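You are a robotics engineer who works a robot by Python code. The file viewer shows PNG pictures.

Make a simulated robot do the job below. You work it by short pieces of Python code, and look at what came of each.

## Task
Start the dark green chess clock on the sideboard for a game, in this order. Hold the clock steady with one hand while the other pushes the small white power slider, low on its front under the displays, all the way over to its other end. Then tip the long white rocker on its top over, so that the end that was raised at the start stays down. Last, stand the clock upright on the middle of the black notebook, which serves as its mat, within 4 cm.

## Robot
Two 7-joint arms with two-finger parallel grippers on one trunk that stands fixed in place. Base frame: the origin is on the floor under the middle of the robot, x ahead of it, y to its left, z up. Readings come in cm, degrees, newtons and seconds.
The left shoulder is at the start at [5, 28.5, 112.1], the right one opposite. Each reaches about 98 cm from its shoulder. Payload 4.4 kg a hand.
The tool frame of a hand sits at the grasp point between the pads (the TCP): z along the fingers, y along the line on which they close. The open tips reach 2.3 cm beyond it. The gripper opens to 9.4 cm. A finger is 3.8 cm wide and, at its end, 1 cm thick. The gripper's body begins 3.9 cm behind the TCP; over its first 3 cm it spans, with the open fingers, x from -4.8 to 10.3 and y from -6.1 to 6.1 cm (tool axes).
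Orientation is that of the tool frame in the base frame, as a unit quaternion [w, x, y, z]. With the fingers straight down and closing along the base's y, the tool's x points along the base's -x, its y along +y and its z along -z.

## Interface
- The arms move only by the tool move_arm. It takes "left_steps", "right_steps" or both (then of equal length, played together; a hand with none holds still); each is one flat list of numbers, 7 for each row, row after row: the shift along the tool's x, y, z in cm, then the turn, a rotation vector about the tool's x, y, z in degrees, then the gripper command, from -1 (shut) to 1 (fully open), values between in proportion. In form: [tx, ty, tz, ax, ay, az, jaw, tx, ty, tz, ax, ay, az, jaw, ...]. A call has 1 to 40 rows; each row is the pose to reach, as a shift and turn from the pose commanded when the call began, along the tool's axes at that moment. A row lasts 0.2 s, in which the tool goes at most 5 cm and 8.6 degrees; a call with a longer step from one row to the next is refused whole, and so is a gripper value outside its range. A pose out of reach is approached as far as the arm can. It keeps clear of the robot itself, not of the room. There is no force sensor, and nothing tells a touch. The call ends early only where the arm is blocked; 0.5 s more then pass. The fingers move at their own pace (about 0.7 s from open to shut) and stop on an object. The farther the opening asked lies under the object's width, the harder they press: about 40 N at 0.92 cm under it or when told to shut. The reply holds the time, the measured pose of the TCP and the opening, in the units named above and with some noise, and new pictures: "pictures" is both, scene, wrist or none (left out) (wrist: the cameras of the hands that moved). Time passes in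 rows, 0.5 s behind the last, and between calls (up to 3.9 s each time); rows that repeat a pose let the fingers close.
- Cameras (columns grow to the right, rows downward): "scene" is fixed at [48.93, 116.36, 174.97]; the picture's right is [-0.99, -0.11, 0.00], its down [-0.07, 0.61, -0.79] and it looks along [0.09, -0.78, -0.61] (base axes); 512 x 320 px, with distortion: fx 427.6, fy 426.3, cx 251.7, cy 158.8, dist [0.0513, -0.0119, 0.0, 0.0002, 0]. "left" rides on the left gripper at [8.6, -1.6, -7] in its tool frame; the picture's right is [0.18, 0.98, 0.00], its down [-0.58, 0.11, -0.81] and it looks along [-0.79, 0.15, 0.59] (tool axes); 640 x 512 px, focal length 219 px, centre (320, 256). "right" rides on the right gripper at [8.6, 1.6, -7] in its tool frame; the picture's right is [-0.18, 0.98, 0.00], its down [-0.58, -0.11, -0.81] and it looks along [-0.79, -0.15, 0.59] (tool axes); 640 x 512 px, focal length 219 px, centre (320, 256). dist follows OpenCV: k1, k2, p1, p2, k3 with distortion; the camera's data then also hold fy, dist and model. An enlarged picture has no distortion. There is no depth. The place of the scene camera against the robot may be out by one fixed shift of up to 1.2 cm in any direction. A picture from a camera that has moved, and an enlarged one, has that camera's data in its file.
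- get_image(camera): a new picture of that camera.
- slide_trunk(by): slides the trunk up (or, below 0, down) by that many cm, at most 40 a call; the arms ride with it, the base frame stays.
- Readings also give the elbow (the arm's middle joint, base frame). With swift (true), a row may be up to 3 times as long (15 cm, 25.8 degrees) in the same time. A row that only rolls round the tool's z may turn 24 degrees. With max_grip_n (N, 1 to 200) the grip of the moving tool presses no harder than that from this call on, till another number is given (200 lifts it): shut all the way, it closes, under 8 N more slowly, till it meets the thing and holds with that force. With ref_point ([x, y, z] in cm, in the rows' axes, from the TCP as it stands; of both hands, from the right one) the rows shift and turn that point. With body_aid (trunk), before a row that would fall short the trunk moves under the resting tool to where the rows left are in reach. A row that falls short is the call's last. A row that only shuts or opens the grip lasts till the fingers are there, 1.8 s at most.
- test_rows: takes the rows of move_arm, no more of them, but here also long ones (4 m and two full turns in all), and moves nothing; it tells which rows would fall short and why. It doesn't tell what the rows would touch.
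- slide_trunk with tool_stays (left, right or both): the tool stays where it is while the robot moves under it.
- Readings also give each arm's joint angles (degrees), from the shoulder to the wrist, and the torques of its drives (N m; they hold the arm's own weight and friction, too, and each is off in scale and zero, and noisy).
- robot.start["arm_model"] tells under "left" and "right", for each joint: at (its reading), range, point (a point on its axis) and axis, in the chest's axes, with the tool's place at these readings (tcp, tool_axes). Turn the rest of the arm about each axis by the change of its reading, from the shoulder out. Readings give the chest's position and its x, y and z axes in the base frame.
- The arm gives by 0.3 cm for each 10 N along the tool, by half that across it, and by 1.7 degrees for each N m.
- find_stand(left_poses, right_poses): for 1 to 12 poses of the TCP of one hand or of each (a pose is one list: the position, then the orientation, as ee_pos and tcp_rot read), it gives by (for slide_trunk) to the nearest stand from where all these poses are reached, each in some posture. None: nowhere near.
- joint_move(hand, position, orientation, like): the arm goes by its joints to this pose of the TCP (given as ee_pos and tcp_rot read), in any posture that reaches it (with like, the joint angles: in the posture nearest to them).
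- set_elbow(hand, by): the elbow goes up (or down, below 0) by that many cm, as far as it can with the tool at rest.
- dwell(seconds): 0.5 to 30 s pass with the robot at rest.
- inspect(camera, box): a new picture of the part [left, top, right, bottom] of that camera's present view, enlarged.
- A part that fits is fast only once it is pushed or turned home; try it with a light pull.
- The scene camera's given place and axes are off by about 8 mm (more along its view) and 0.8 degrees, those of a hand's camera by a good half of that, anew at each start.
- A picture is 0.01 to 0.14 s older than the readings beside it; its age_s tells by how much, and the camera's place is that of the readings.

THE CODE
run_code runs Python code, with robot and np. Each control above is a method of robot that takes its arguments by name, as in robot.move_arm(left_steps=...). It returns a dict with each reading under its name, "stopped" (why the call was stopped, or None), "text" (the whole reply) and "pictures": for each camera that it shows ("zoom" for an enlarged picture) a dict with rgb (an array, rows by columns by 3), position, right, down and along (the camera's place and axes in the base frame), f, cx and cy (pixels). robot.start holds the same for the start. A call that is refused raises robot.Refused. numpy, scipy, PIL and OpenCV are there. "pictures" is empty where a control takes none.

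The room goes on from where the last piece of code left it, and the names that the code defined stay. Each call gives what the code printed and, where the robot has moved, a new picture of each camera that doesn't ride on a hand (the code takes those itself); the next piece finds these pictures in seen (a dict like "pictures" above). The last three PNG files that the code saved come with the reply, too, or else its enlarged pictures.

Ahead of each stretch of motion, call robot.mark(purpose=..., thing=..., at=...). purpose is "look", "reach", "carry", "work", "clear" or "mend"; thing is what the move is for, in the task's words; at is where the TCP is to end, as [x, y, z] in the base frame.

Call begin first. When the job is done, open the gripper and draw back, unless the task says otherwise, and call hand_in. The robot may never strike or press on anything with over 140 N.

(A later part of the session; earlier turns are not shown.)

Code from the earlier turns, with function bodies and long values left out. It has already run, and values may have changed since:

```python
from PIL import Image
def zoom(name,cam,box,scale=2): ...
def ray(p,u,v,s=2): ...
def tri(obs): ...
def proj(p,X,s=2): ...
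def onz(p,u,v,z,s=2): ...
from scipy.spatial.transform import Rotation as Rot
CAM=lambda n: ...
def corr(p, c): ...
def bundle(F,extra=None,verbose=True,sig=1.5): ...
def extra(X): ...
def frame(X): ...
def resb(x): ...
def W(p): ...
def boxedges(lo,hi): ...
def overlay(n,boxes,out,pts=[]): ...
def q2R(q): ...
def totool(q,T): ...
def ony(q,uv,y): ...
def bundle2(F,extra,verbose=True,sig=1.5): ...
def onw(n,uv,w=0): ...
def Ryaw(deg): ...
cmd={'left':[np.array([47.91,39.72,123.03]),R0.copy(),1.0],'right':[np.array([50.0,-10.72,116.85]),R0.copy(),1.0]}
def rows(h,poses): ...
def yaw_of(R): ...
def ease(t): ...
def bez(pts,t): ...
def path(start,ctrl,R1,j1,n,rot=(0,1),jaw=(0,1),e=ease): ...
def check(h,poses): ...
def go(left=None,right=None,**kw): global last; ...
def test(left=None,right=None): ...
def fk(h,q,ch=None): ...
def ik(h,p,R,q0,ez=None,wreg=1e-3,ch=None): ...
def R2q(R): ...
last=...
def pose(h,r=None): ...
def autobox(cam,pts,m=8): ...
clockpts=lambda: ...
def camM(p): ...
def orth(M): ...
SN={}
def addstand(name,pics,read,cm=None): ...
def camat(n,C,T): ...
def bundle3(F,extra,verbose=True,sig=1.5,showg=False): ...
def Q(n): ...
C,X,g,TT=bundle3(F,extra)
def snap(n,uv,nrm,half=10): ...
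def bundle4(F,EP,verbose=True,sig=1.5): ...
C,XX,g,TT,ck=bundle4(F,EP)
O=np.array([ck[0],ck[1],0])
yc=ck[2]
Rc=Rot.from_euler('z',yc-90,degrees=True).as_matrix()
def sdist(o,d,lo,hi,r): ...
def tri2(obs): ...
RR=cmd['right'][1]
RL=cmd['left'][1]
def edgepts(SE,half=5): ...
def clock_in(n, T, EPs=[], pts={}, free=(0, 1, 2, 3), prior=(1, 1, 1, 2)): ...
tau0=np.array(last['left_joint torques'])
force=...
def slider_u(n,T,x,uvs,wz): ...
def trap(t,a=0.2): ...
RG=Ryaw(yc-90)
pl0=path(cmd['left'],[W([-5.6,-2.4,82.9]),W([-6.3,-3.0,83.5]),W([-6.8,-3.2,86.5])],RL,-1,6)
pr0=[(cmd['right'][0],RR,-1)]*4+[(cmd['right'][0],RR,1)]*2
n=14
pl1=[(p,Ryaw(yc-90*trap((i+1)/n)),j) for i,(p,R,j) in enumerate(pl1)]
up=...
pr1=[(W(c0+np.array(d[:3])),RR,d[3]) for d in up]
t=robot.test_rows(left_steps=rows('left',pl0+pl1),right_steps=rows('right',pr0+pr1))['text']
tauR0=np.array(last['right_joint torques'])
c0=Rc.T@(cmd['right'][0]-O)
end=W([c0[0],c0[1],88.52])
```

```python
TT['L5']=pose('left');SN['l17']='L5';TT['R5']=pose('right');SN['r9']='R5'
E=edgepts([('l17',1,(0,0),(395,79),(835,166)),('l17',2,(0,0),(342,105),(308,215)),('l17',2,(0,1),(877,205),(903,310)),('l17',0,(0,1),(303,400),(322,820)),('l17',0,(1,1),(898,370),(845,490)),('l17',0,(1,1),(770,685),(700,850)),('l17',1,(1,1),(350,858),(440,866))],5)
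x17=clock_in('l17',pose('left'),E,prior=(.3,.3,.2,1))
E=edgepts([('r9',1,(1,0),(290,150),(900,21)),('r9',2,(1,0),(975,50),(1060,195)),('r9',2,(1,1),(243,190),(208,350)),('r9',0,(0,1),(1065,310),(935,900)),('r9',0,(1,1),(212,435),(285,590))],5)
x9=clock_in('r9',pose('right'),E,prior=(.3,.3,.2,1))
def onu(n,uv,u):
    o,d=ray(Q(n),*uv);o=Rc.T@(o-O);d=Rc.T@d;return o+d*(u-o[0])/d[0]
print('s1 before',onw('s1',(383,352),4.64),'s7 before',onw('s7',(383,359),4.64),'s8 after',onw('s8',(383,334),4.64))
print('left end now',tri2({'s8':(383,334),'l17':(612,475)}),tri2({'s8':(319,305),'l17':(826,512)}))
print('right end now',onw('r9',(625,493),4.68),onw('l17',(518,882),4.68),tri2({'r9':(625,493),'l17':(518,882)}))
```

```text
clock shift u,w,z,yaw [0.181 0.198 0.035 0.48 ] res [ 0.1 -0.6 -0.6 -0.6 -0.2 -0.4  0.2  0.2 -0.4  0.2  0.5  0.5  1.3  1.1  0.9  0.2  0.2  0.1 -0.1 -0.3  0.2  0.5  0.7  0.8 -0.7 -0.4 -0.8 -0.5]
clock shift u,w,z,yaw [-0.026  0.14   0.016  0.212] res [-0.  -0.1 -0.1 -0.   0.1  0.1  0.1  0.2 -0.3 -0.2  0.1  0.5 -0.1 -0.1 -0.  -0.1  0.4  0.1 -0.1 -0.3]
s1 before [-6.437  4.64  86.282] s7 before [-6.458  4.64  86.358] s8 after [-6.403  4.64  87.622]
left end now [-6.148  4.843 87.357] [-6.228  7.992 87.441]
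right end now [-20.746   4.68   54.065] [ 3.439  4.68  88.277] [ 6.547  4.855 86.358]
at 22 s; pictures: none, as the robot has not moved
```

```python
# present clock frame
dx=np.array([0.08,0.15,0]);dyaw=0.35
cen=W(np.array([0,4.52,0])+dx);O_old,Rc_old,yc_old=O.copy(),Rc.copy(),yc
yc=yc+dyaw;Rc=Rot.from_euler('z',yc-90,degrees=True).as_matrix();O=cen-Rc@np.array([0,4.52,0])
RG=Ryaw(yc-90+0.0)
c0=cmd['right'][0]
pr=path(cmd['right'],[c0+[0,0,7],c0+[-2,-4,10],np.array([50,-14,101.])],RR,1,14,jaw=(0.35,0.7))
pl=[tuple(cmd['left'])]*3+path(cmd['left'],[W([-1,4.52,93.3]),W([0,4.52,92]),W([0,4.52,87.95])],RG,1,11)
for a,b in zip(pl,pr):print(np.round(Rc.T@(a[0]-O),1),np.round(Rc.T@(b[0]-O),1),round(b[2],1))
print(check('left',pl),check('right',pr))
t=robot.test_rows(left_steps=rows('left',pl),right_steps=rows('right',pr))['text'];print(t)
if 'every row' in t:
    robot.mark(purpose='reach',thing='dark green chess clock',at=[float(v) for v in W([0,4.52,84.5])])
    r=go(pl,pr)
    zoom('l18','left',[150,20,480,330]);zoom('s9','scene',[200,125,300,205])
```

```text
[-8.1  4.4 93.5] [ 6.2  6.  88.9] -1.0
[-8.1  4.4 93.5] [ 6.3  6.  90. ] -1.0
[-8.1  4.4 93.5] [ 6.6  6.  91.6] -1.0
[-7.8  4.4 93.5] [ 7.5  6.  93.6] -1.0
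[-7.1  4.4 93.5] [ 9.1  5.9 95.4] -1.0
[-6.   4.4 93.4] [11.3  5.8 96.9] -0.6
[-4.6  4.5 93.2] [13.9  5.6 98.1] -0.1
[-3.1  4.5 93. ] [16.6  5.4 98.9] 0.3
[-1.7  4.5 92.4] [19.2  5.1 99.6] 0.7
[-0.6  4.5 91.3] [ 21.6   4.9 100.1] 1.0
[-0.2  4.5 90. ] [ 23.7   4.6 100.5] 1.0
[-0.   4.5 89. ] [ 25.3   4.4 100.8] 1.0
[-0.   4.5 88.2] [ 26.3   4.3 100.9] 1.0
[-0.   4.5 88. ] [ 26.7   4.3 101. ] 1.0
(np.float64(1.56), np.float64(0.05)) (np.float64(2.82), 0)
every row is in reach
stopped: None t 25.0
left [63.4   9.07 87.98] err [ 0.12 -0.12  0.03] roterr [-0.06  0.1  -0.07] clk [ 0.04  4.69 87.98] w 9.36 
   q [85.8, 24.2, -94.9, 87.5, 86.6, -83.3, -55.7] tau [30.56, 1.48, 8.64, 0.36, -0.16, 0.01, -0.23] elbow [44.25, 43.85, 109.1]
right [ 50.14 -14.08 101.06] err [ 0.14 -0.08  0.06] roterr [0.1  0.06 0.01] clk [ 26.72   4.43 101.06] w 9.41 
   q [92.2, 37.6, -84.8, 114.6, -85.6, 95.1, -163.1] tau [25.74, -1.44, 14.04, -0.41, 0.42, -0.07, -0.14] elbow [39.38, -52.71, 113.67]
chest [0.05, -0.02, 112.02]
l18 (512, 640, 3) {'position': array([66.13, 17.47, 94.93]), 'right': array([ 0.947, -0.321, -0.002]), 'down': array([-0.188, -0.559,  0.807]), 'along': array([-0.26 , -0.764, -0.59 ]), 'f': 361.5, 'cx': 328.3, 'cy': 389.8, 'age_s': 0.022}
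s9 (320, 512, 3) {'position': array([ 48.93, 116.36, 174.97]), 'right': array([-0.994, -0.112,  0.   ]), 'down': array([-0.069,  0.611, -0.789]), 'along': array([ 0.088, -0.784, -0.615]), 'f': 1706.1, 'cx': 262.7, 'cy': 135.2, 'age_s': 0.04}
at 25 s; pictures: scene, l18.png, s9.png
```

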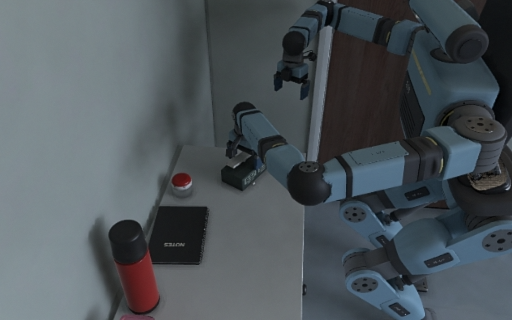

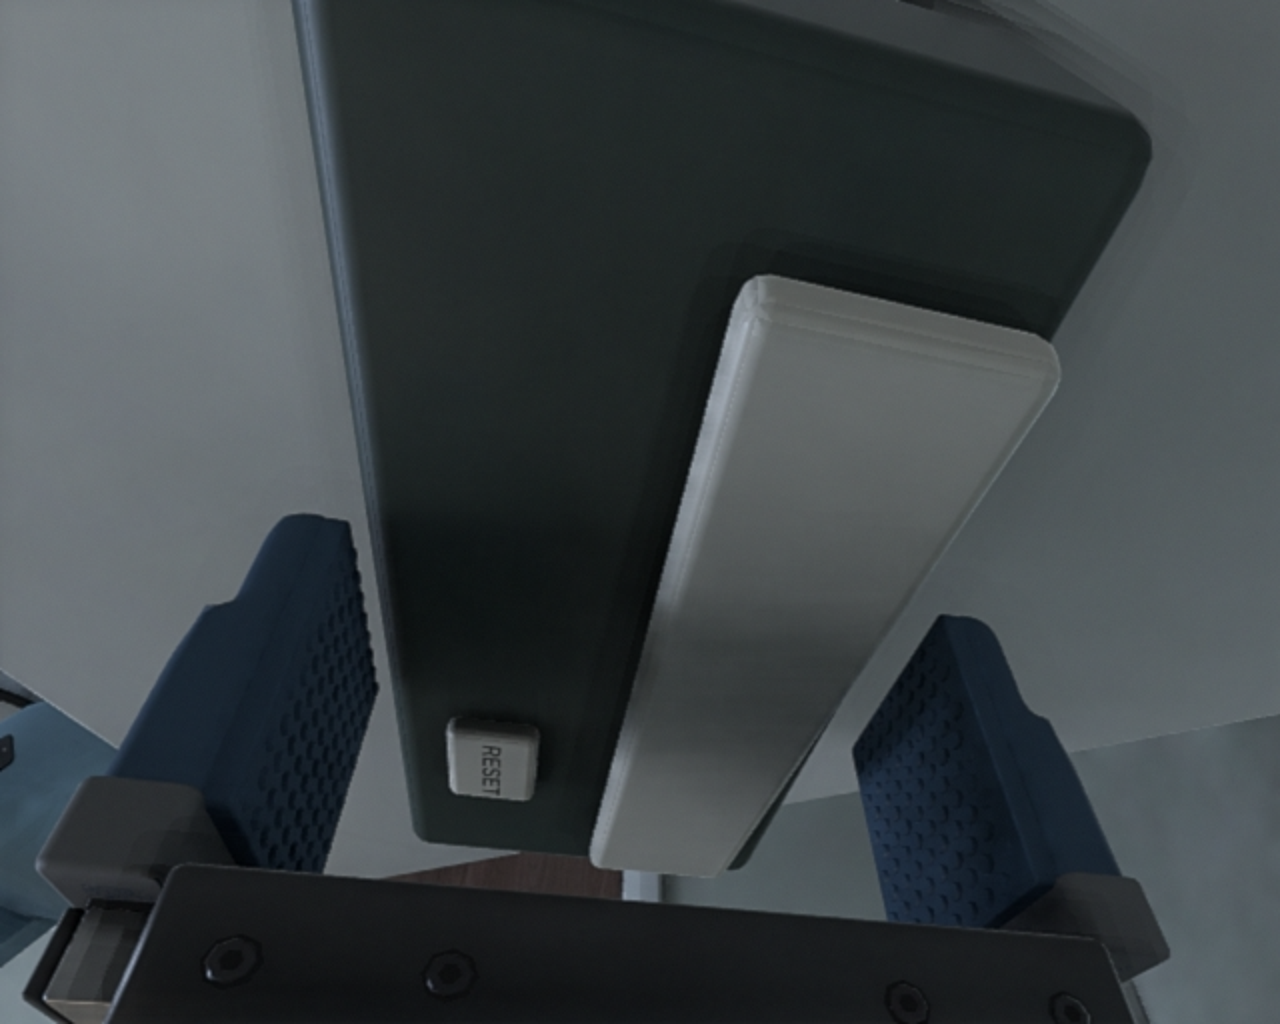

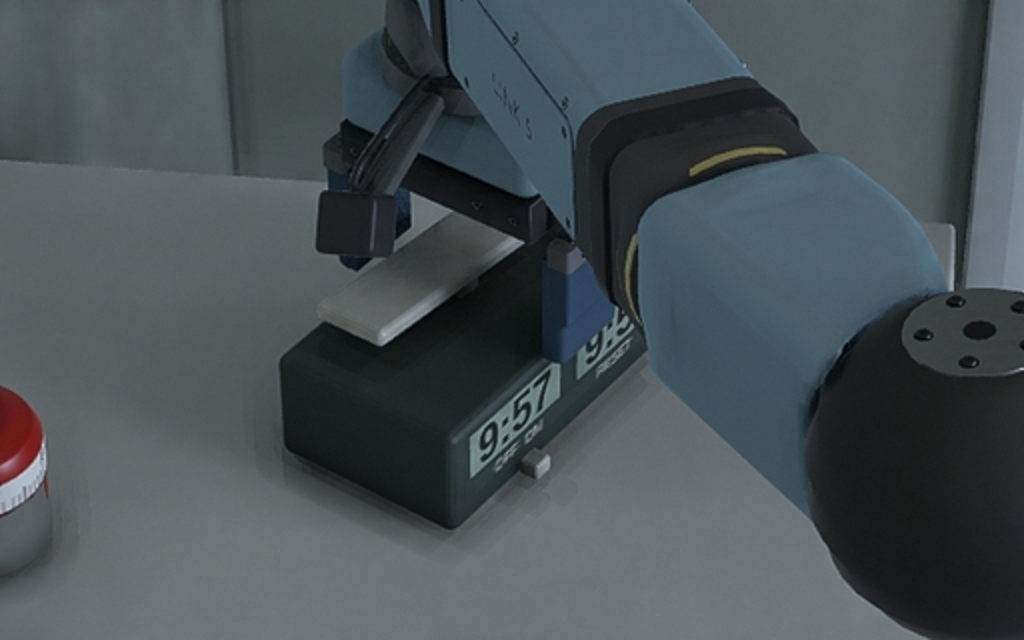

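```python
E=edgepts([('l18',0,(0,1),(297,30),(362,480)),('l18',0,(0,1),(372,550),(410,810)),('l18',0,(1,1),(1138,195),(1062,320)),('l18',0,(1,1),(785,800),(755,852)),('l18',1,(1,1),(440,843),(510,849)),('l18',1,(0,1),(820,18),(1060,88))],5)
x18=clock_in('l18',pose('left'),E,prior=(.2,.3,.1,1))
print('tool in clock frame',Rc.T@(pose('left')[0]-O)-x18[:3],'yaw tool-clock',yaw_of(pose('left')[1])+90-yc-x18[3],'fk',Rc.T@(fk('left',last['left_joint angles'],np.array([0,0,112.05]))[0]-O))
# notebook thickness from its lower cover, against the upper one
def vert(n,uv,top):
    o,d=ray(Q(n),*uv);t=((top-o)[:2]@d[:2])/(d[:2]@d[:2]);return o+d*t
print('nb',X['nb_nl'],vert('l7',(1176,226),X['nb_nl']),vert('l7',(63,577),X['nb_nr']),vert('s2',(537,579),X['nb_nl']),vert('r2',(447,407),X['nb_nr']),vert('r2',(274,773),X['nb_fr']))
nbc=(X['nb_nr']+X['nb_fr']+X['nb_nl']+X['nb_fl'])/4;d=X['nb_nl']+X['nb_fl']-X['nb_nr']-X['nb_fr'];nby=np.degrees(np.arctan2(d[1],d[0]));print(nbc,nby)
# timer
for z in [85,86,87]:
    print(z,onz(Q('s2'),432,78,z),onz(Q('l6'),0,0,z) if 0 else '')
print('timer base',onz(Q('s2'),437,193,80.0),onz(Q('s2'),381,155,80.5),onz(Q('s2'),495,155,80.5),onz(Q('r2'),125,617,80.0))
print('flask',onz(Q('l5'),838,275,80.),onz(Q('l5'),795,303,80.),onz(Q('l5'),879,296,80.))
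```

```text
clock shift u,w,z,yaw [ 0.16  -0.03   0.045  0.029] res [ 0.7  0.7  0.7  0.7  0.6  0.3  0.1 -0.3  0.5  0.6  0.5  0.4  0.5  0.3  0.3  0.2 -1.  -1.  -1.1 -1.1 -0.3 -0.4 -0.5 -0.5]
tool in clock frame [-0.116  4.716 87.935] yaw tool-clock -0.09901187037264303 fk [-0.037  4.596 87.977]
nb [71.124 47.657 81.101] [71.145 47.637 80.145] [73.019 26.842 80.027] [71.172 47.672 80.121] [73.005 26.93  80.177] [87.764 28.221 80.003]
[79.451 37.958 81.089] 95.19104029419478
85 [82.573 19.249 85.   ] 
86 [82.199 20.348 86.   ] 
87 [81.824 21.447 87.   ] 
timer base [81.91 22.98 80.  ] [85.515 20.889 80.5  ] [79.276 20.188 80.5  ] [79.25  20.239 80.   ]
flask [79.151 59.031 80.   ] [82.913 56.372 80.   ] [80.748 63.406 80.   ]
at 25 s; pictures: none, as the robot has not moved
```

```python
def autoedges(n,T,spec,half=9):
    q=camat(n,C,T);c=ck;out=[]
    lo=np.array([-c[4],c[12],c[3]])+c[7];hi=np.array([c[4],c[12]+c[5],c[3]+c[6]])-c[7];o=Rc.T@(q['position']-O)
    for ax,sd,ts in spec:
        oth=[i for i in range(3) if i!=ax];cc=np.array([(lo,hi)[s_][i] for s_,i in zip(sd,oth)]);d2=cc-o[oth];nn=np.array([-d2[1],d2[0]])/np.linalg.norm(d2)
        if nn@(np.array(sd)*2-1)<0:nn=-nn
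        for t in ts:
            p=np.zeros(3);p[oth]=cc+nn*c[7];p[ax]=t;uv=proj(q,W(p));p[ax]+=.1;d=proj(q,W(p))-uv
            if 15<uv[0]<1265 and 15<uv[1]<1009: out.append((n,ax,sd,snap(n,uv,[-d[1],d[0]],half)))
    return out
c0=Rc.T@(cmd['left'][0]-O)
pl=[(W(c0+[0.03,dw,dz]),RG,1) for dw,dz in [(-.13,-.1),(-.18,-.35),(-.18,-.7)]]
r=go(pl,None)
zoom('l19','left',[150,20,480,330])
E=autoedges('l19',pose('left'),[(0,(0,1),[-5.5,-4.5,-3.5,4,5,6]),(0,(1,1),[-7,-6.5,-6,-5.5]),(1,(1,1),[1,1.5,2,2.5])],14)
x19=clock_in('l19',pose('left'),E,prior=(.2,.3,.1,1))
pc=Rc.T@(pose('left')[0]-O)-x19[:3];print('tool in clock frame',pc)
if r['stopped'] is None and abs(pc[1]-4.52)<0.16 and pc[2]<87.45:
    c1=Rc.T@(cmd['left'][0]-O)
    pl=path(cmd['left'],[W([c1[0],c1[1]+0.6*(4.52-pc[1]),84.5])],RG,1,5)
    pl+=[(pl[-1][0],RG,1),(pl[-1][0],RG,-1)]
    r=go(pl,None)
    zoom('l20','left',[100,0,540,340]);zoom('s10','scene',[200,125,300,205])
```

```text
stopped: None t 25.9
left [63.31  9.18 87.31] err [ 0.2  -0.07  0.06] roterr [-0.06  0.1   0.03] clk [-0.01  4.55 87.31] w 9.36 
   q [85.3, 24.3, -95.1, 87.7, 86.1, -82.9, -55.5] tau [29.99, 0.81, 8.8, 0.06, -0.31, 0.06, -0.24] elbow [43.84, 43.81, 108.66]
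right [ 50.16 -14.03 101.06] err [ 0.16 -0.03  0.06] roterr [-0.06  0.1   0.01] clk [ 26.67   4.43 101.06] w 9.41 
   q [92.2, 37.6, -84.8, 114.6, -85.6, 95.2, -163.1] tau [25.39, -1.08, 13.92, -0.25, 0.3, -0.17, -0.07] elbow [39.72, -52.4, 113.42]
chest [0.05, 0.0, 112.02]
l19 (512, 640, 3) {'position': array([65.98, 17.63, 94.33]), 'right': array([ 0.947, -0.323, -0.003]), 'down': array([-0.189, -0.56 ,  0.807]), 'along': array([-0.262, -0.763, -0.591]), 'f': 361.5, 'cx': 328.3, 'cy': 389.8, 'age_s': 0.024}
clock shift u,w,z,yaw [-0.037  0.06   0.08   0.212] res [ 0.   0.1  0.2  0.  -0.1 -0.   0.5  0.4  0.3 -8.4  0.5  0.5 -0.2 -1.1]
tool in clock frame [ 0.029  4.493 87.23 ]
stopped: None t 28.1
left [63.09  9.26 84.5 ] err [-0.03  0.02  0.  ] roterr [-0.16  0.04 -0.07] clk [ 0.03  4.32 84.5 ] w 8.96 
   q [83.2, 23.9, -95.8, 86.8, 84.3, -81.2, -55.7] tau [29.57, 1.22, 8.84, 0.43, -0.28, 0.18, -0.21] elbow [44.13, 43.9, 107.04]
right [ 50.15 -14.04 101.07] err [ 0.15 -0.04  0.07] roterr [0.1  0.06 0.01] clk [ 26.68   4.42 101.07] w 9.41 
   q [92.2, 37.6, -84.8, 114.6, -85.6, 95.2, -163.1] tau [25.07, -0.9, 13.94, -0.14, 0.34, -0.16, -0.09] elbow [39.72, -52.4, 113.42]
chest [0.04, -0.01, 112.02]
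l20 (512, 640, 3) {'position': array([66.08, 17.54, 91.59]), 'right': array([ 0.947, -0.322, -0.002]), 'down': array([-0.189, -0.56 ,  0.807]), 'along': array([-0.261, -0.763, -0.591]), 'f': 318.4, 'cx': 320.0, 'cy': 372.4, 'age_s': 0.026}
s10 (320, 512, 3) {'position': array([ 48.93, 116.36, 174.97]), 'right': array([-0.994, -0.112,  0.   ]), 'down': array([-0.069,  0.611, -0.789]), 'along': array([ 0.088, -0.784, -0.615]), 'f': 1706.1, 'cx': 262.7, 'cy': 135.2, 'age_s': 0.043}
at 28 s; pictures: scene, l19.png, l20.png, s10.png
```

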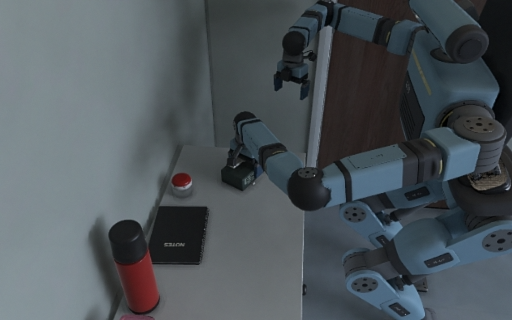

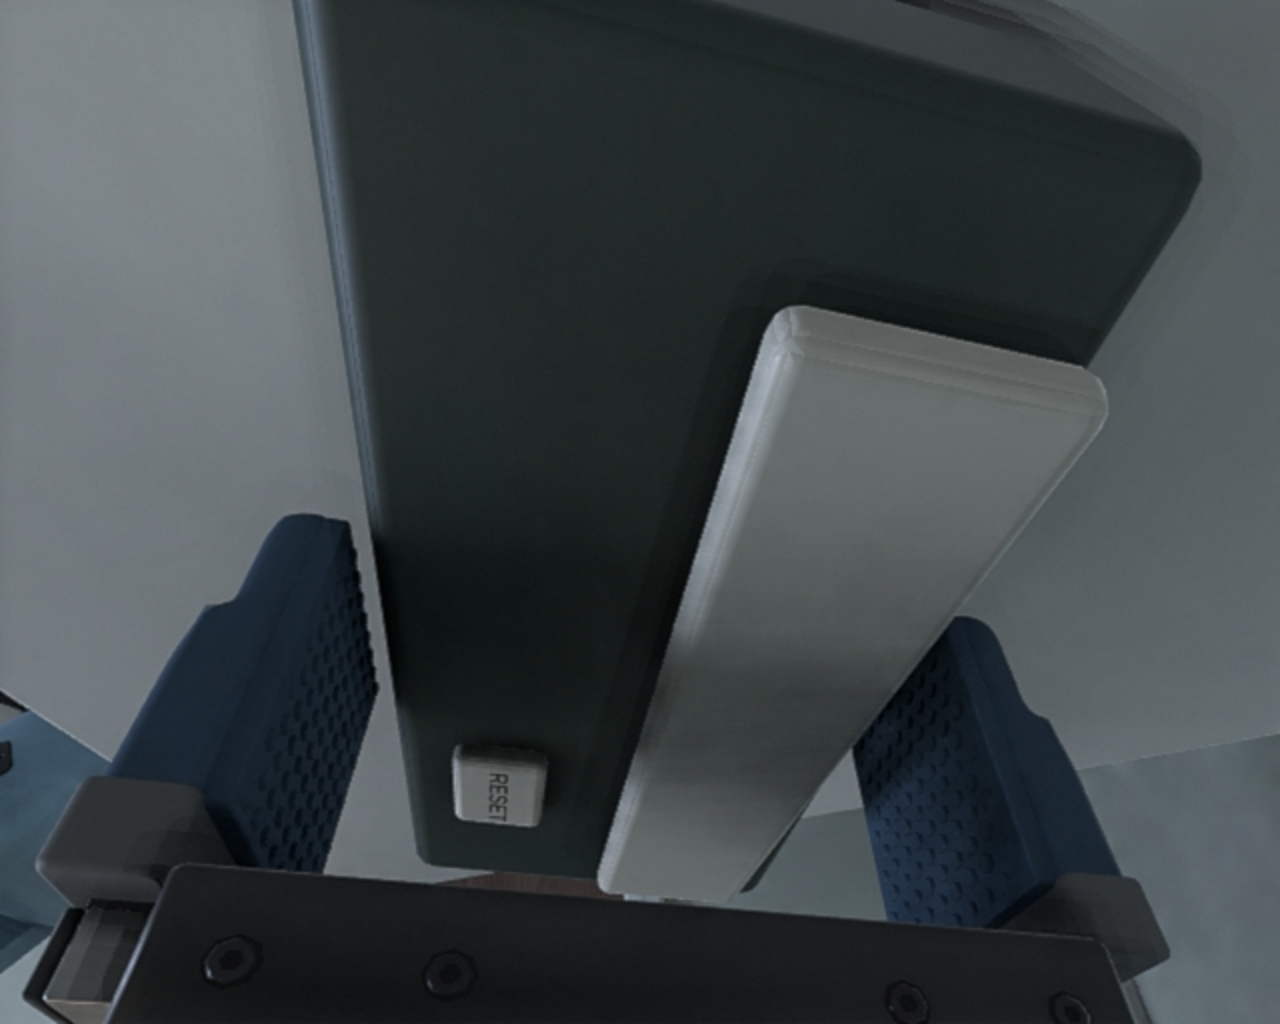

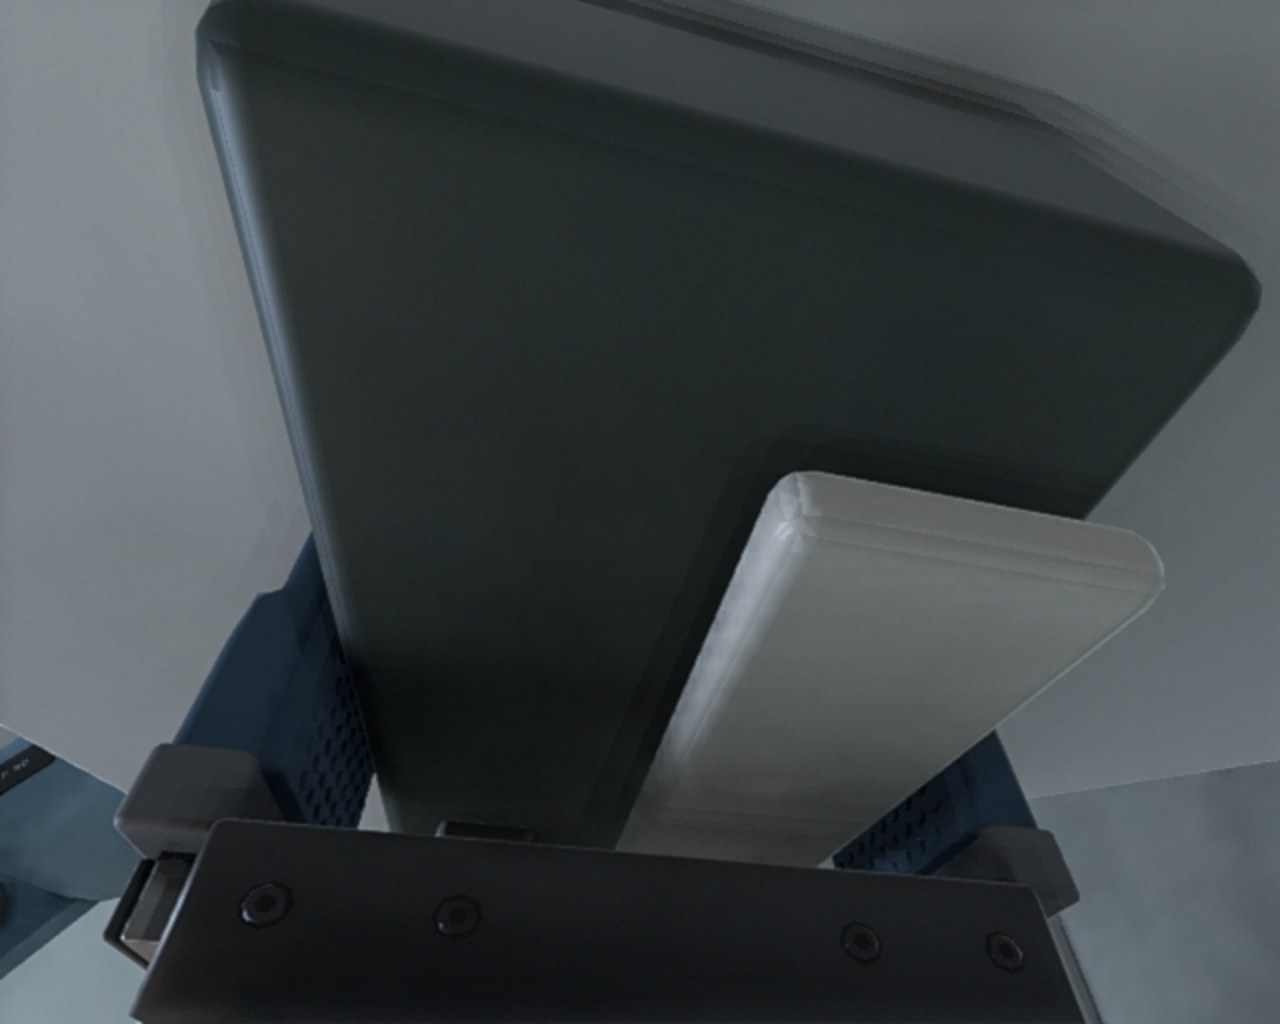

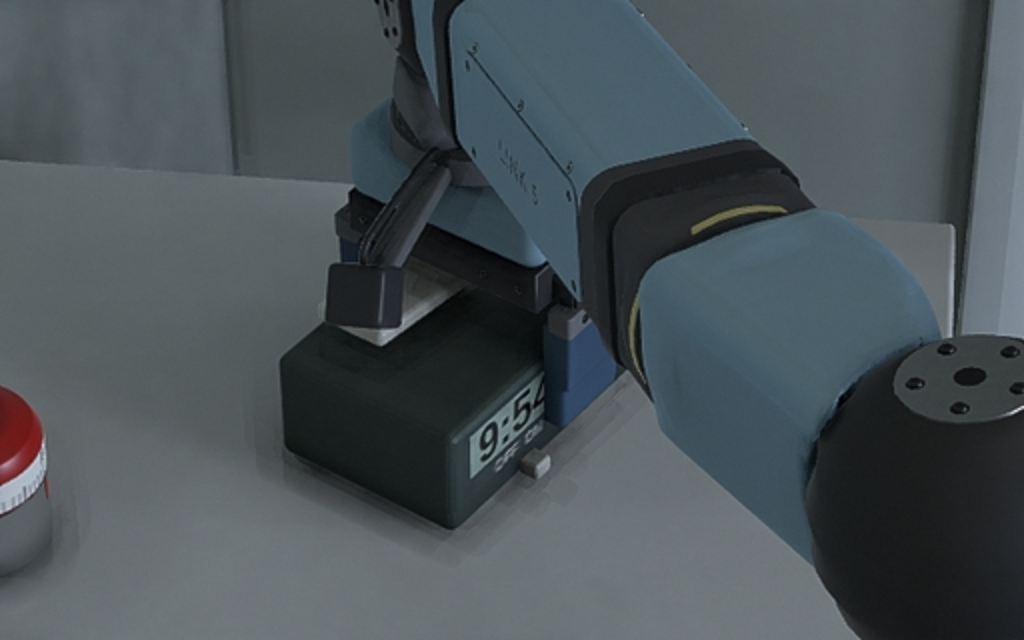

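```python
tauL0=np.array(last['left_joint torques'])
p0=cmd['left'][0];end=np.array([nbc[0],nbc[1],p0[2]+0.98]);RN=Ryaw(nby-180)
n=20
pl=path(cmd['left'],[p0+[0,0,7.5],np.array([66,24,90.5]),np.array([77,37,91.5]),end+[0,0,7],end+[0,0,0.5]],RN,-1,n,rot=(0.25,0.8))
pl+=[(end+[0,0,0.2],RN,-1),(end,RN,-1)]
def boxdist(p,R,pt,hx,hy):
    l=(R.T@(np.r_[pt,p[2]]-p))[:2];return np.linalg.norm(np.maximum(np.abs(l)-[hx,hy],0))
for p,R,j in pl:
    print(np.round(p,1),round(yaw_of(R),1),'timer',round(min(boxdist(p,R,[82.4,20.2],8,4.5),boxdist(p,R,[82.4,20.2],2.1,6.1))-3.3,1),'flask',round(boxdist(p,R,[82.3,60],10.3,6.1)-3.8,1),'nb',round(boxdist(p,R,[72.5,27],8,5.5),1),'bottom',round(p[2]-4.42,1))
print(check('left',pl))
t=robot.test_rows(left_steps=rows('left',pl))['text'];print(t)
```

```text
[63.1  9.3 84.8] -119.3 timer 9.7 flask 39.6 nb 12.1 bottom 80.4
[63.1  9.4 85.6] -119.3 timer 9.6 flask 39.5 nb 11.9 bottom 81.2
[63.3  9.9 86.7] -119.3 timer 9.3 flask 38.9 nb 11.4 bottom 82.3
[63.6 11.1 87.9] -119.3 timer 8.5 flask 37.7 nb 10.2 bottom 83.5
[64.2 12.8 88.8] -119.3 timer 7.4 flask 35.9 nb 8.4 bottom 84.4
[64.9 14.9 89.5] -118.5 timer 6.4 flask 33.8 nb 6.2 bottom 85.1
[65.9 17.3 90. ] -116.3 timer 5.9 flask 31.5 nb 3.7 bottom 85.6
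[67.  19.7 90.4] -113.0 timer 5.7 flask 28.9 nb 0.8 bottom 86.0
[68.2 22.3 90.7] -108.9 timer 4.7 flask 26.1 nb 0.0 bottom 86.3
[69.6 24.9 90.9] -104.4 timer 4.1 flask 23.1 nb 0.0 bottom 86.5
[71.1 27.4 91. ] -99.7 timer 3.7 flask 19.9 nb 0.0 bottom 86.6
[72.6 29.8 91.1] -95.2 timer 2.8 flask 16.9 nb 0.0 bottom 86.7
[74.2 32.1 91.1] -91.1 timer 2.1 flask 14.0 nb 0.0 bottom 86.6
[75.7 34.1 90.9] -87.8 timer 3.1 flask 11.6 nb 0.0 bottom 86.5
[77.2 35.9 90.5] -85.6 timer 4.7 flask 9.6 nb 0.5 bottom 86.1
[78.5 37.2 89.7] -84.8 timer 6.0 flask 8.3 nb 2.1 bottom 85.3
[79.2 37.8 88.3] -84.8 timer 6.5 flask 7.7 nb 3.1 bottom 83.9
[79.4 37.9 87.1] -84.8 timer 6.6 flask 7.6 nb 3.3 bottom 82.7
[79.4 38.  86.3] -84.8 timer 6.7 flask 7.6 nb 3.3 bottom 81.8
[79.5 38.  86. ] -84.8 timer 6.7 flask 7.6 nb 3.3 bottom 81.6
[79.5 38.  85.7] -84.8 timer 6.7 flask 7.6 nb 3.3 bottom 81.3
[79.5 38.  85.5] -84.8 timer 6.7 flask 7.6 nb 3.3 bottom 81.1
(np.float64(2.92), np.float64(4.68))
every row is in reach
at 28 s; pictures: scene
```

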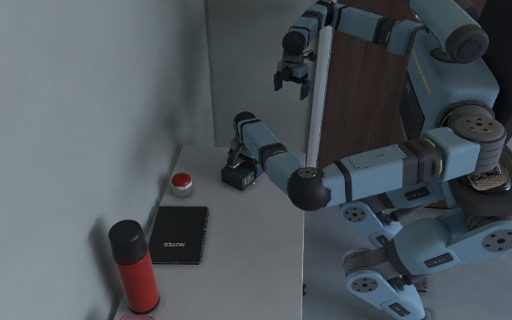

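```python
robot.mark(purpose='carry',thing='dark green chess clock',at=[float(v) for v in end])
r=go(pl,None)
zoom('l21','left',[100,0,540,340]);zoom('s11','scene',[120,185,250,285])
```

```text
stopped: None t 32.7
left [79.5  37.96 85.82] err [0.05 0.   0.34] roterr [-0.16 -0.01 -0.09] clk [-33.03   4.61  85.82] w 8.96 
   q [82.4, 31.7, -91.2, 50.4, 88.4, -81.9, -66.0] tau [30.57, 1.74, 5.82, 0.11, 0.01, -0.31, -0.35] elbow [41.31, 49.04, 107.73]
right [ 50.13 -14.05 101.08] err [ 0.13 -0.05  0.08] roterr [0.1  0.06 0.01] clk [ 26.7    4.41 101.08] w 9.41 
   q [91.8, 37.6, -85.3, 114.7, -86.2, 94.6, -163.1] tau [24.59, -0.37, 13.52, 0.09, 0.22, -0.23, -0.09] elbow [39.47, -52.37, 113.76]
chest [0.07, -0.01, 112.62]
l21 (512, 640, 3) {'position': array([77.19, 46.22, 92.86]), 'right': array([ 0.962,  0.272, -0.001]), 'down': array([ 0.162, -0.568,  0.807]), 'along': array([ 0.219, -0.777, -0.591]), 'f': 318.4, 'cx': 320.0, 'cy': 372.4, 'age_s': 0.048}
s11 (320, 512, 3) {'position': array([ 48.93, 116.36, 174.97]), 'right': array([-0.994, -0.112,  0.   ]), 'down': array([-0.069,  0.611, -0.789]), 'along': array([ 0.088, -0.784, -0.615]), 'f': 1370.2, 'cx': 468.7, 'cy': -83.9, 'age_s': 0.032}
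at 33 s; pictures: scene, l21.png, s11.png
```

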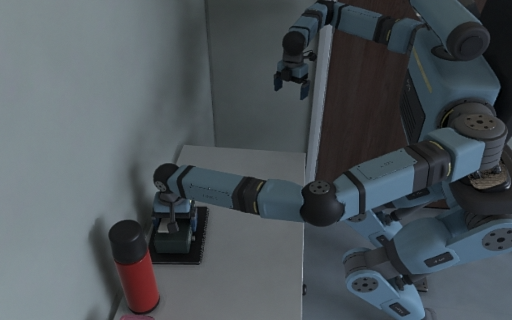

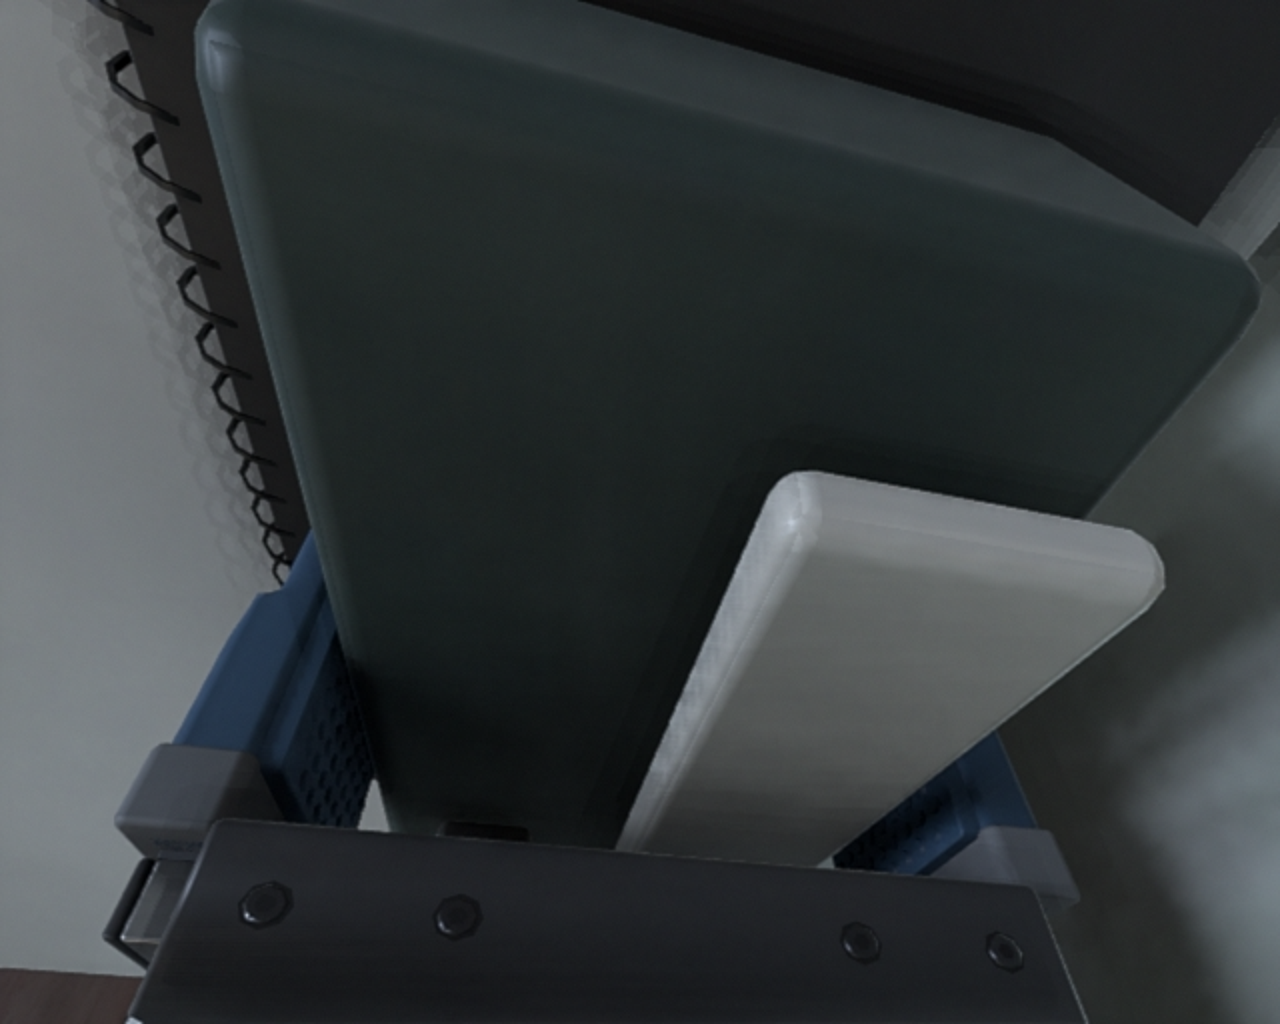

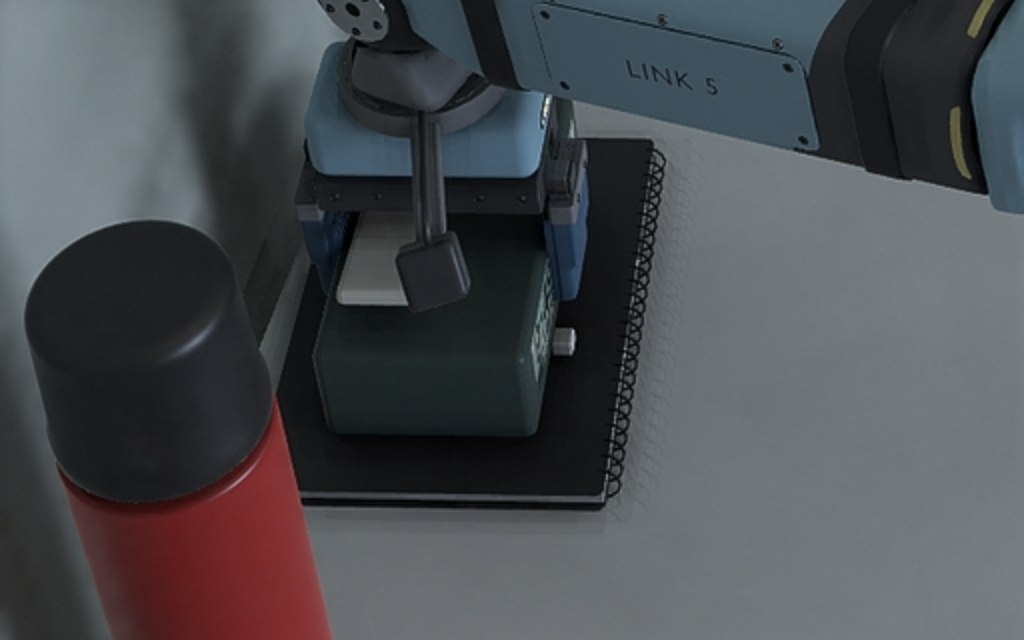

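```python
p0=cmd['left'][0];fin=np.array([58,38,102.])
rel=[(p0,RN,1)]
up=[(p0+[0,0,z],RN,1) for z in (0.5,1.6,3.2,5.2,7.3)]
back=path(up[-1],[p0+[0,0,12],p0+[-6,0,15],fin],RN,1,10,e=lambda t:1-(1-t)**2*(1+1.15*t))
pl=rel+up+back
print(check('left',pl),[np.round(p,1).tolist() for p,_,_ in back])
t=robot.test_rows(left_steps=rows('left',pl))['text'];print(t)
if 'every row' in t and check('left',pl)[0]<4.9:
    robot.mark(purpose='clear',thing='dark green chess clock',at=[float(v) for v in fin])
    r=go(pl,None)
    zoom('s12','scene',[135,195,230,275]);p=robot.get_image(camera='left')['pictures']['left'];Image.fromarray(p['rgb']).save('left.png')
    p=robot.get_image(camera='right')['pictures']['right'];Image.fromarray(p['rgb']).save('right.png')
```

```text
(np.float64(3.34), 0) [[78.9, 38.0, 95.1], [76.9, 38.0, 97.2], [74.1, 38.0, 98.8], [71.0, 38.0, 99.8], [67.7, 38.0, 100.6], [64.7, 38.0, 101.2], [62.0, 38.0, 101.5], [59.9, 38.0, 101.8], [58.5, 38.0, 101.9], [58.0, 38.0, 102.0]]
every row is in reach
stopped: None t 36.6
left [ 57.99  38.   101.86] err [-0.01  0.   -0.14] roterr [-0.08  0.08  0.08] clk [-22.55 -14.17 101.86] w 9.4 
   q [93.0, 60.0, -86.7, 103.1, 92.9, -95.4, -41.5] tau [21.91, -0.21, 8.64, -1.37, -0.1, -0.11, -0.32] elbow [27.8, 64.11, 114.2]
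right [ 50.16 -14.04 101.06] err [ 0.16 -0.04  0.06] roterr [-0.06  0.1   0.01] clk [ 26.68   4.43 101.06] w 9.41 
   q [91.7, 37.7, -85.6, 114.8, -86.4, 94.3, -163.1] tau [25.43, -0.64, 13.76, -0.06, 0.35, -0.16, -0.09] elbow [39.52, -52.75, 114.22]
chest [-0.08, -0.0, 112.95]
s12 (320, 512, 3) {'position': array([ 48.93, 116.36, 174.97]), 'right': array([-0.994, -0.112,  0.   ]), 'down': array([-0.069,  0.611, -0.789]), 'along': array([ 0.088, -0.784, -0.615]), 'f': 1711.3, 'cx': 531.7, 'cy': -144.9, 'age_s': 0.036}
at 37 s; pictures: scene, s12.png, left.png, right.png
```

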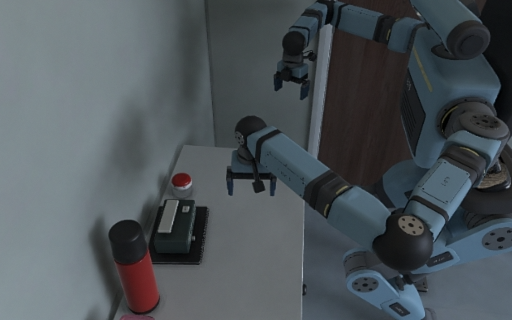

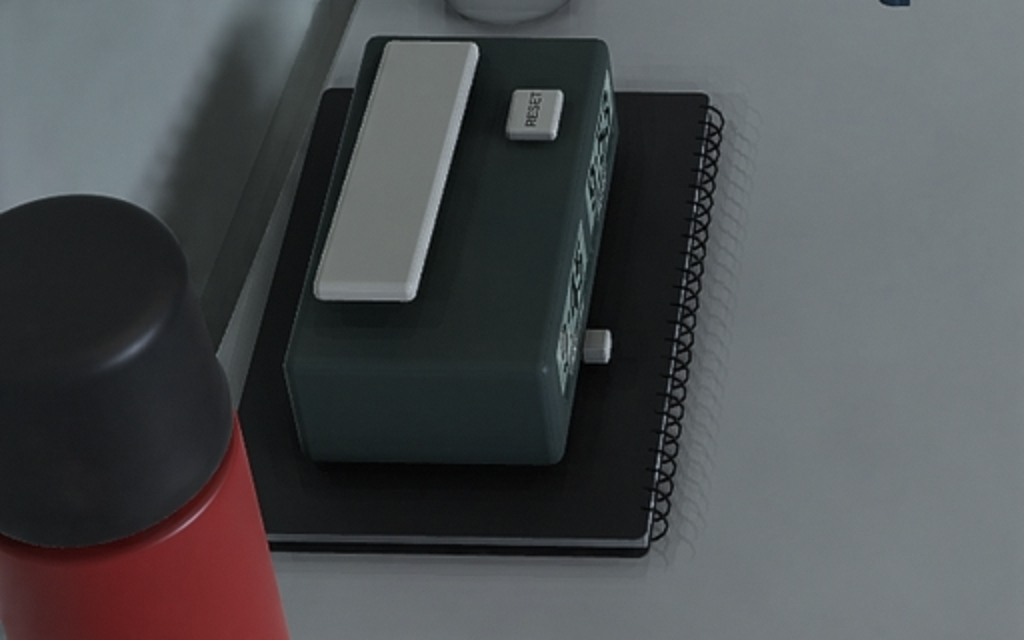

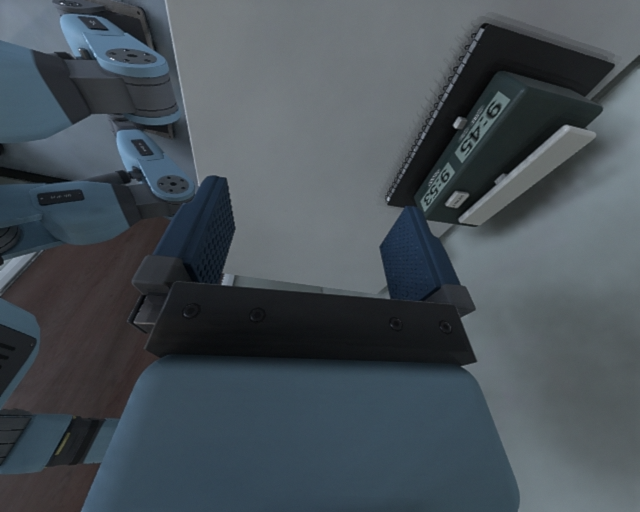

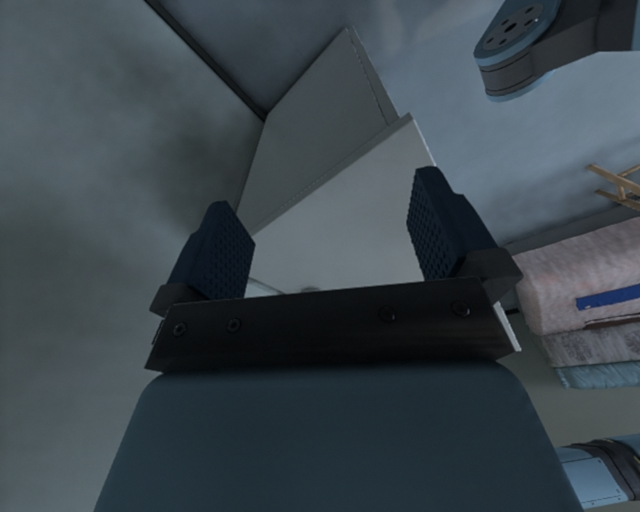

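```python
zoom('l22','left',[385,20,630,235]);TT['L9']=pose('left');SN['l22']='L9'
yc=nby-90;Rc=Rot.from_euler('z',yc-90,degrees=True).as_matrix();O=np.r_[nbc[:2],0]-Rc@np.array([0,4.52,0])+[0,0,1.2]
BX=[([-7.99,0.05,80.21],[7.99,8.99,85.38]),([-3.6,-1,80.58],[-2.6,-.05,81.37])]
pts=[W([-6.46,4.66,87.45]),W([-6.46,7.8,87.45]),W([6.46,4.66,86.22]),W([6.46,7.8,86.22])]+[X[k] for k in ['nb_nr','nb_fr','nb_nl','nb_fl']]
overlay('l22',BX,'o_l22.png',pts);overlay('s12',BX,'o_s12.png',pts)
```

```text
l22 (512, 640, 3) {'position': array([ 55.58,  46.4 , 108.95]), 'right': array([ 0.962,  0.272, -0.002]), 'down': array([ 0.162, -0.567,  0.807]), 'along': array([ 0.219, -0.777, -0.59 ]), 'f': 521.2, 'cx': -122.0, 'cy': 562.0, 'age_s': 0.019}
at 37 s; pictures: l22.png, o_l22.png, o_s12.png
```

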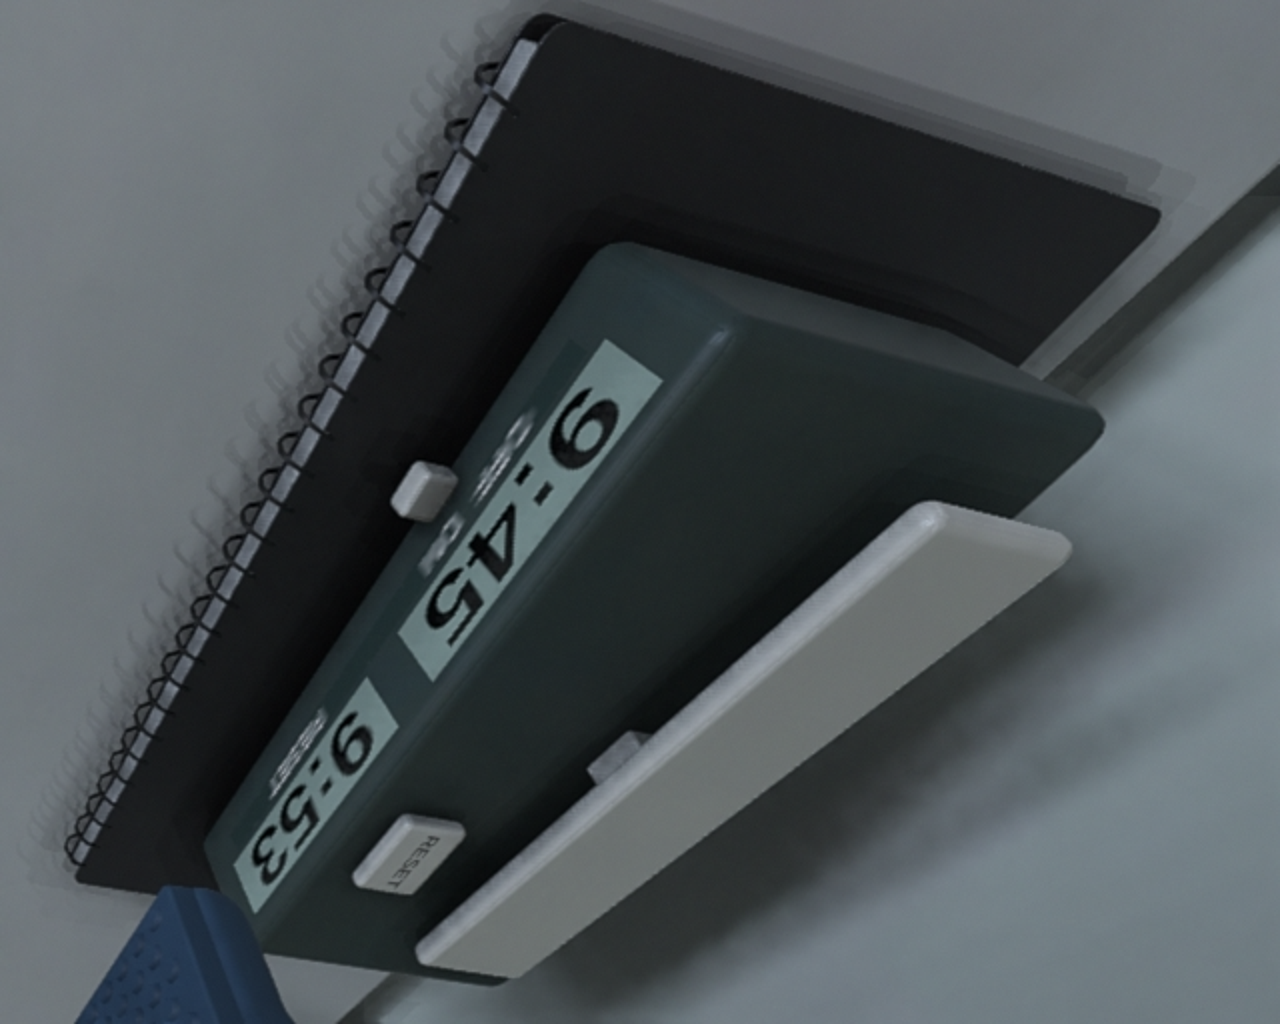

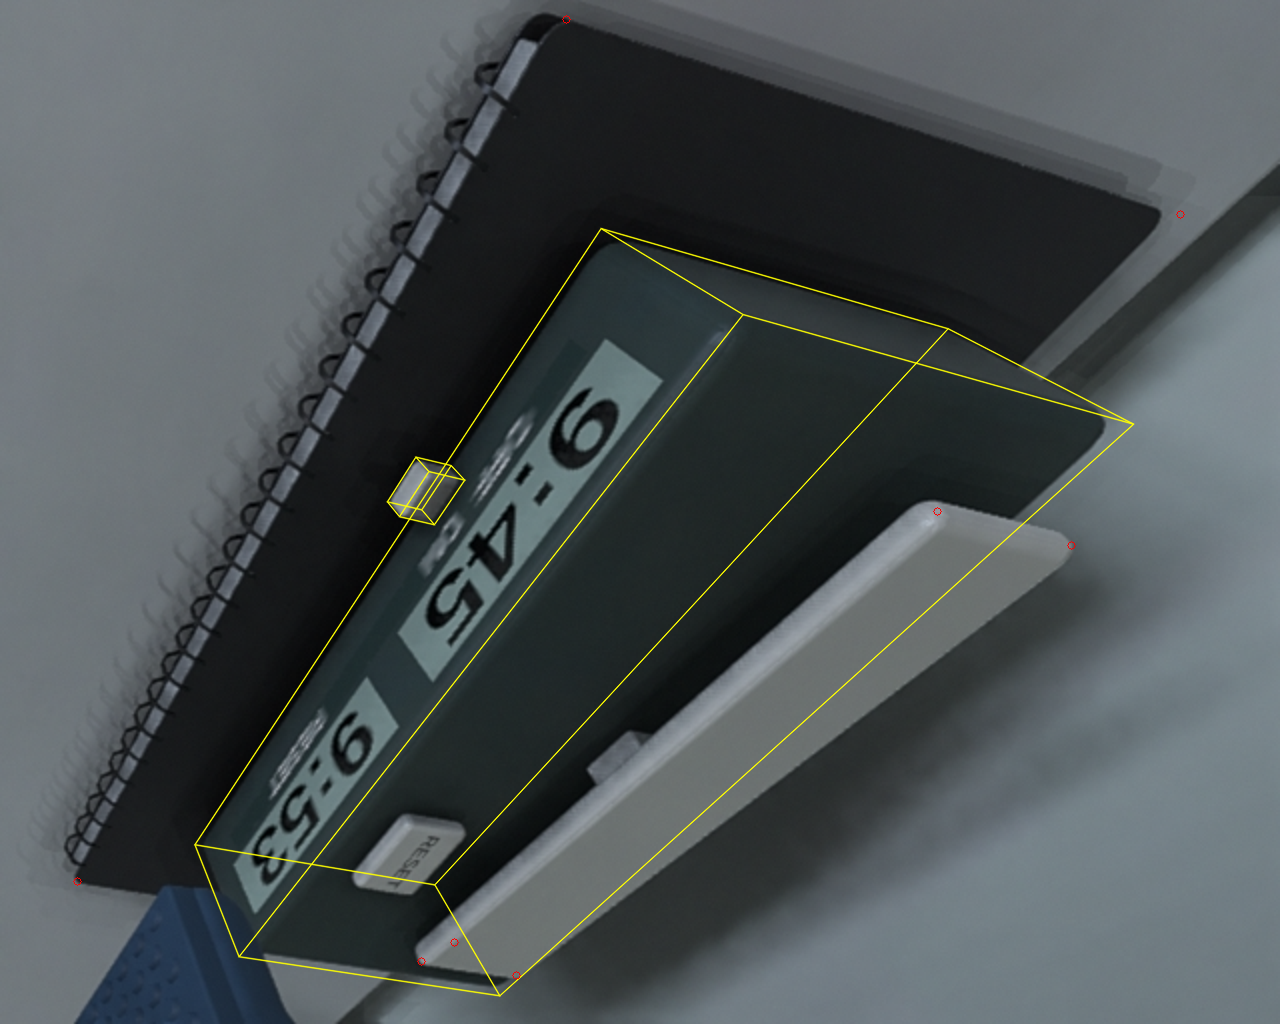

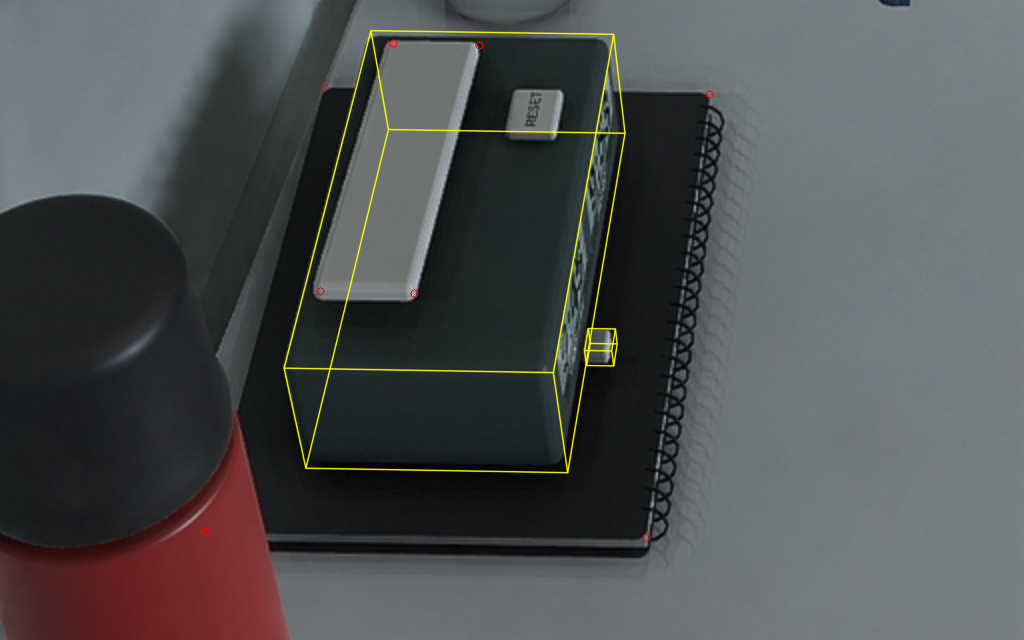

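Request:
hand_in()

```text
Handed in.
```

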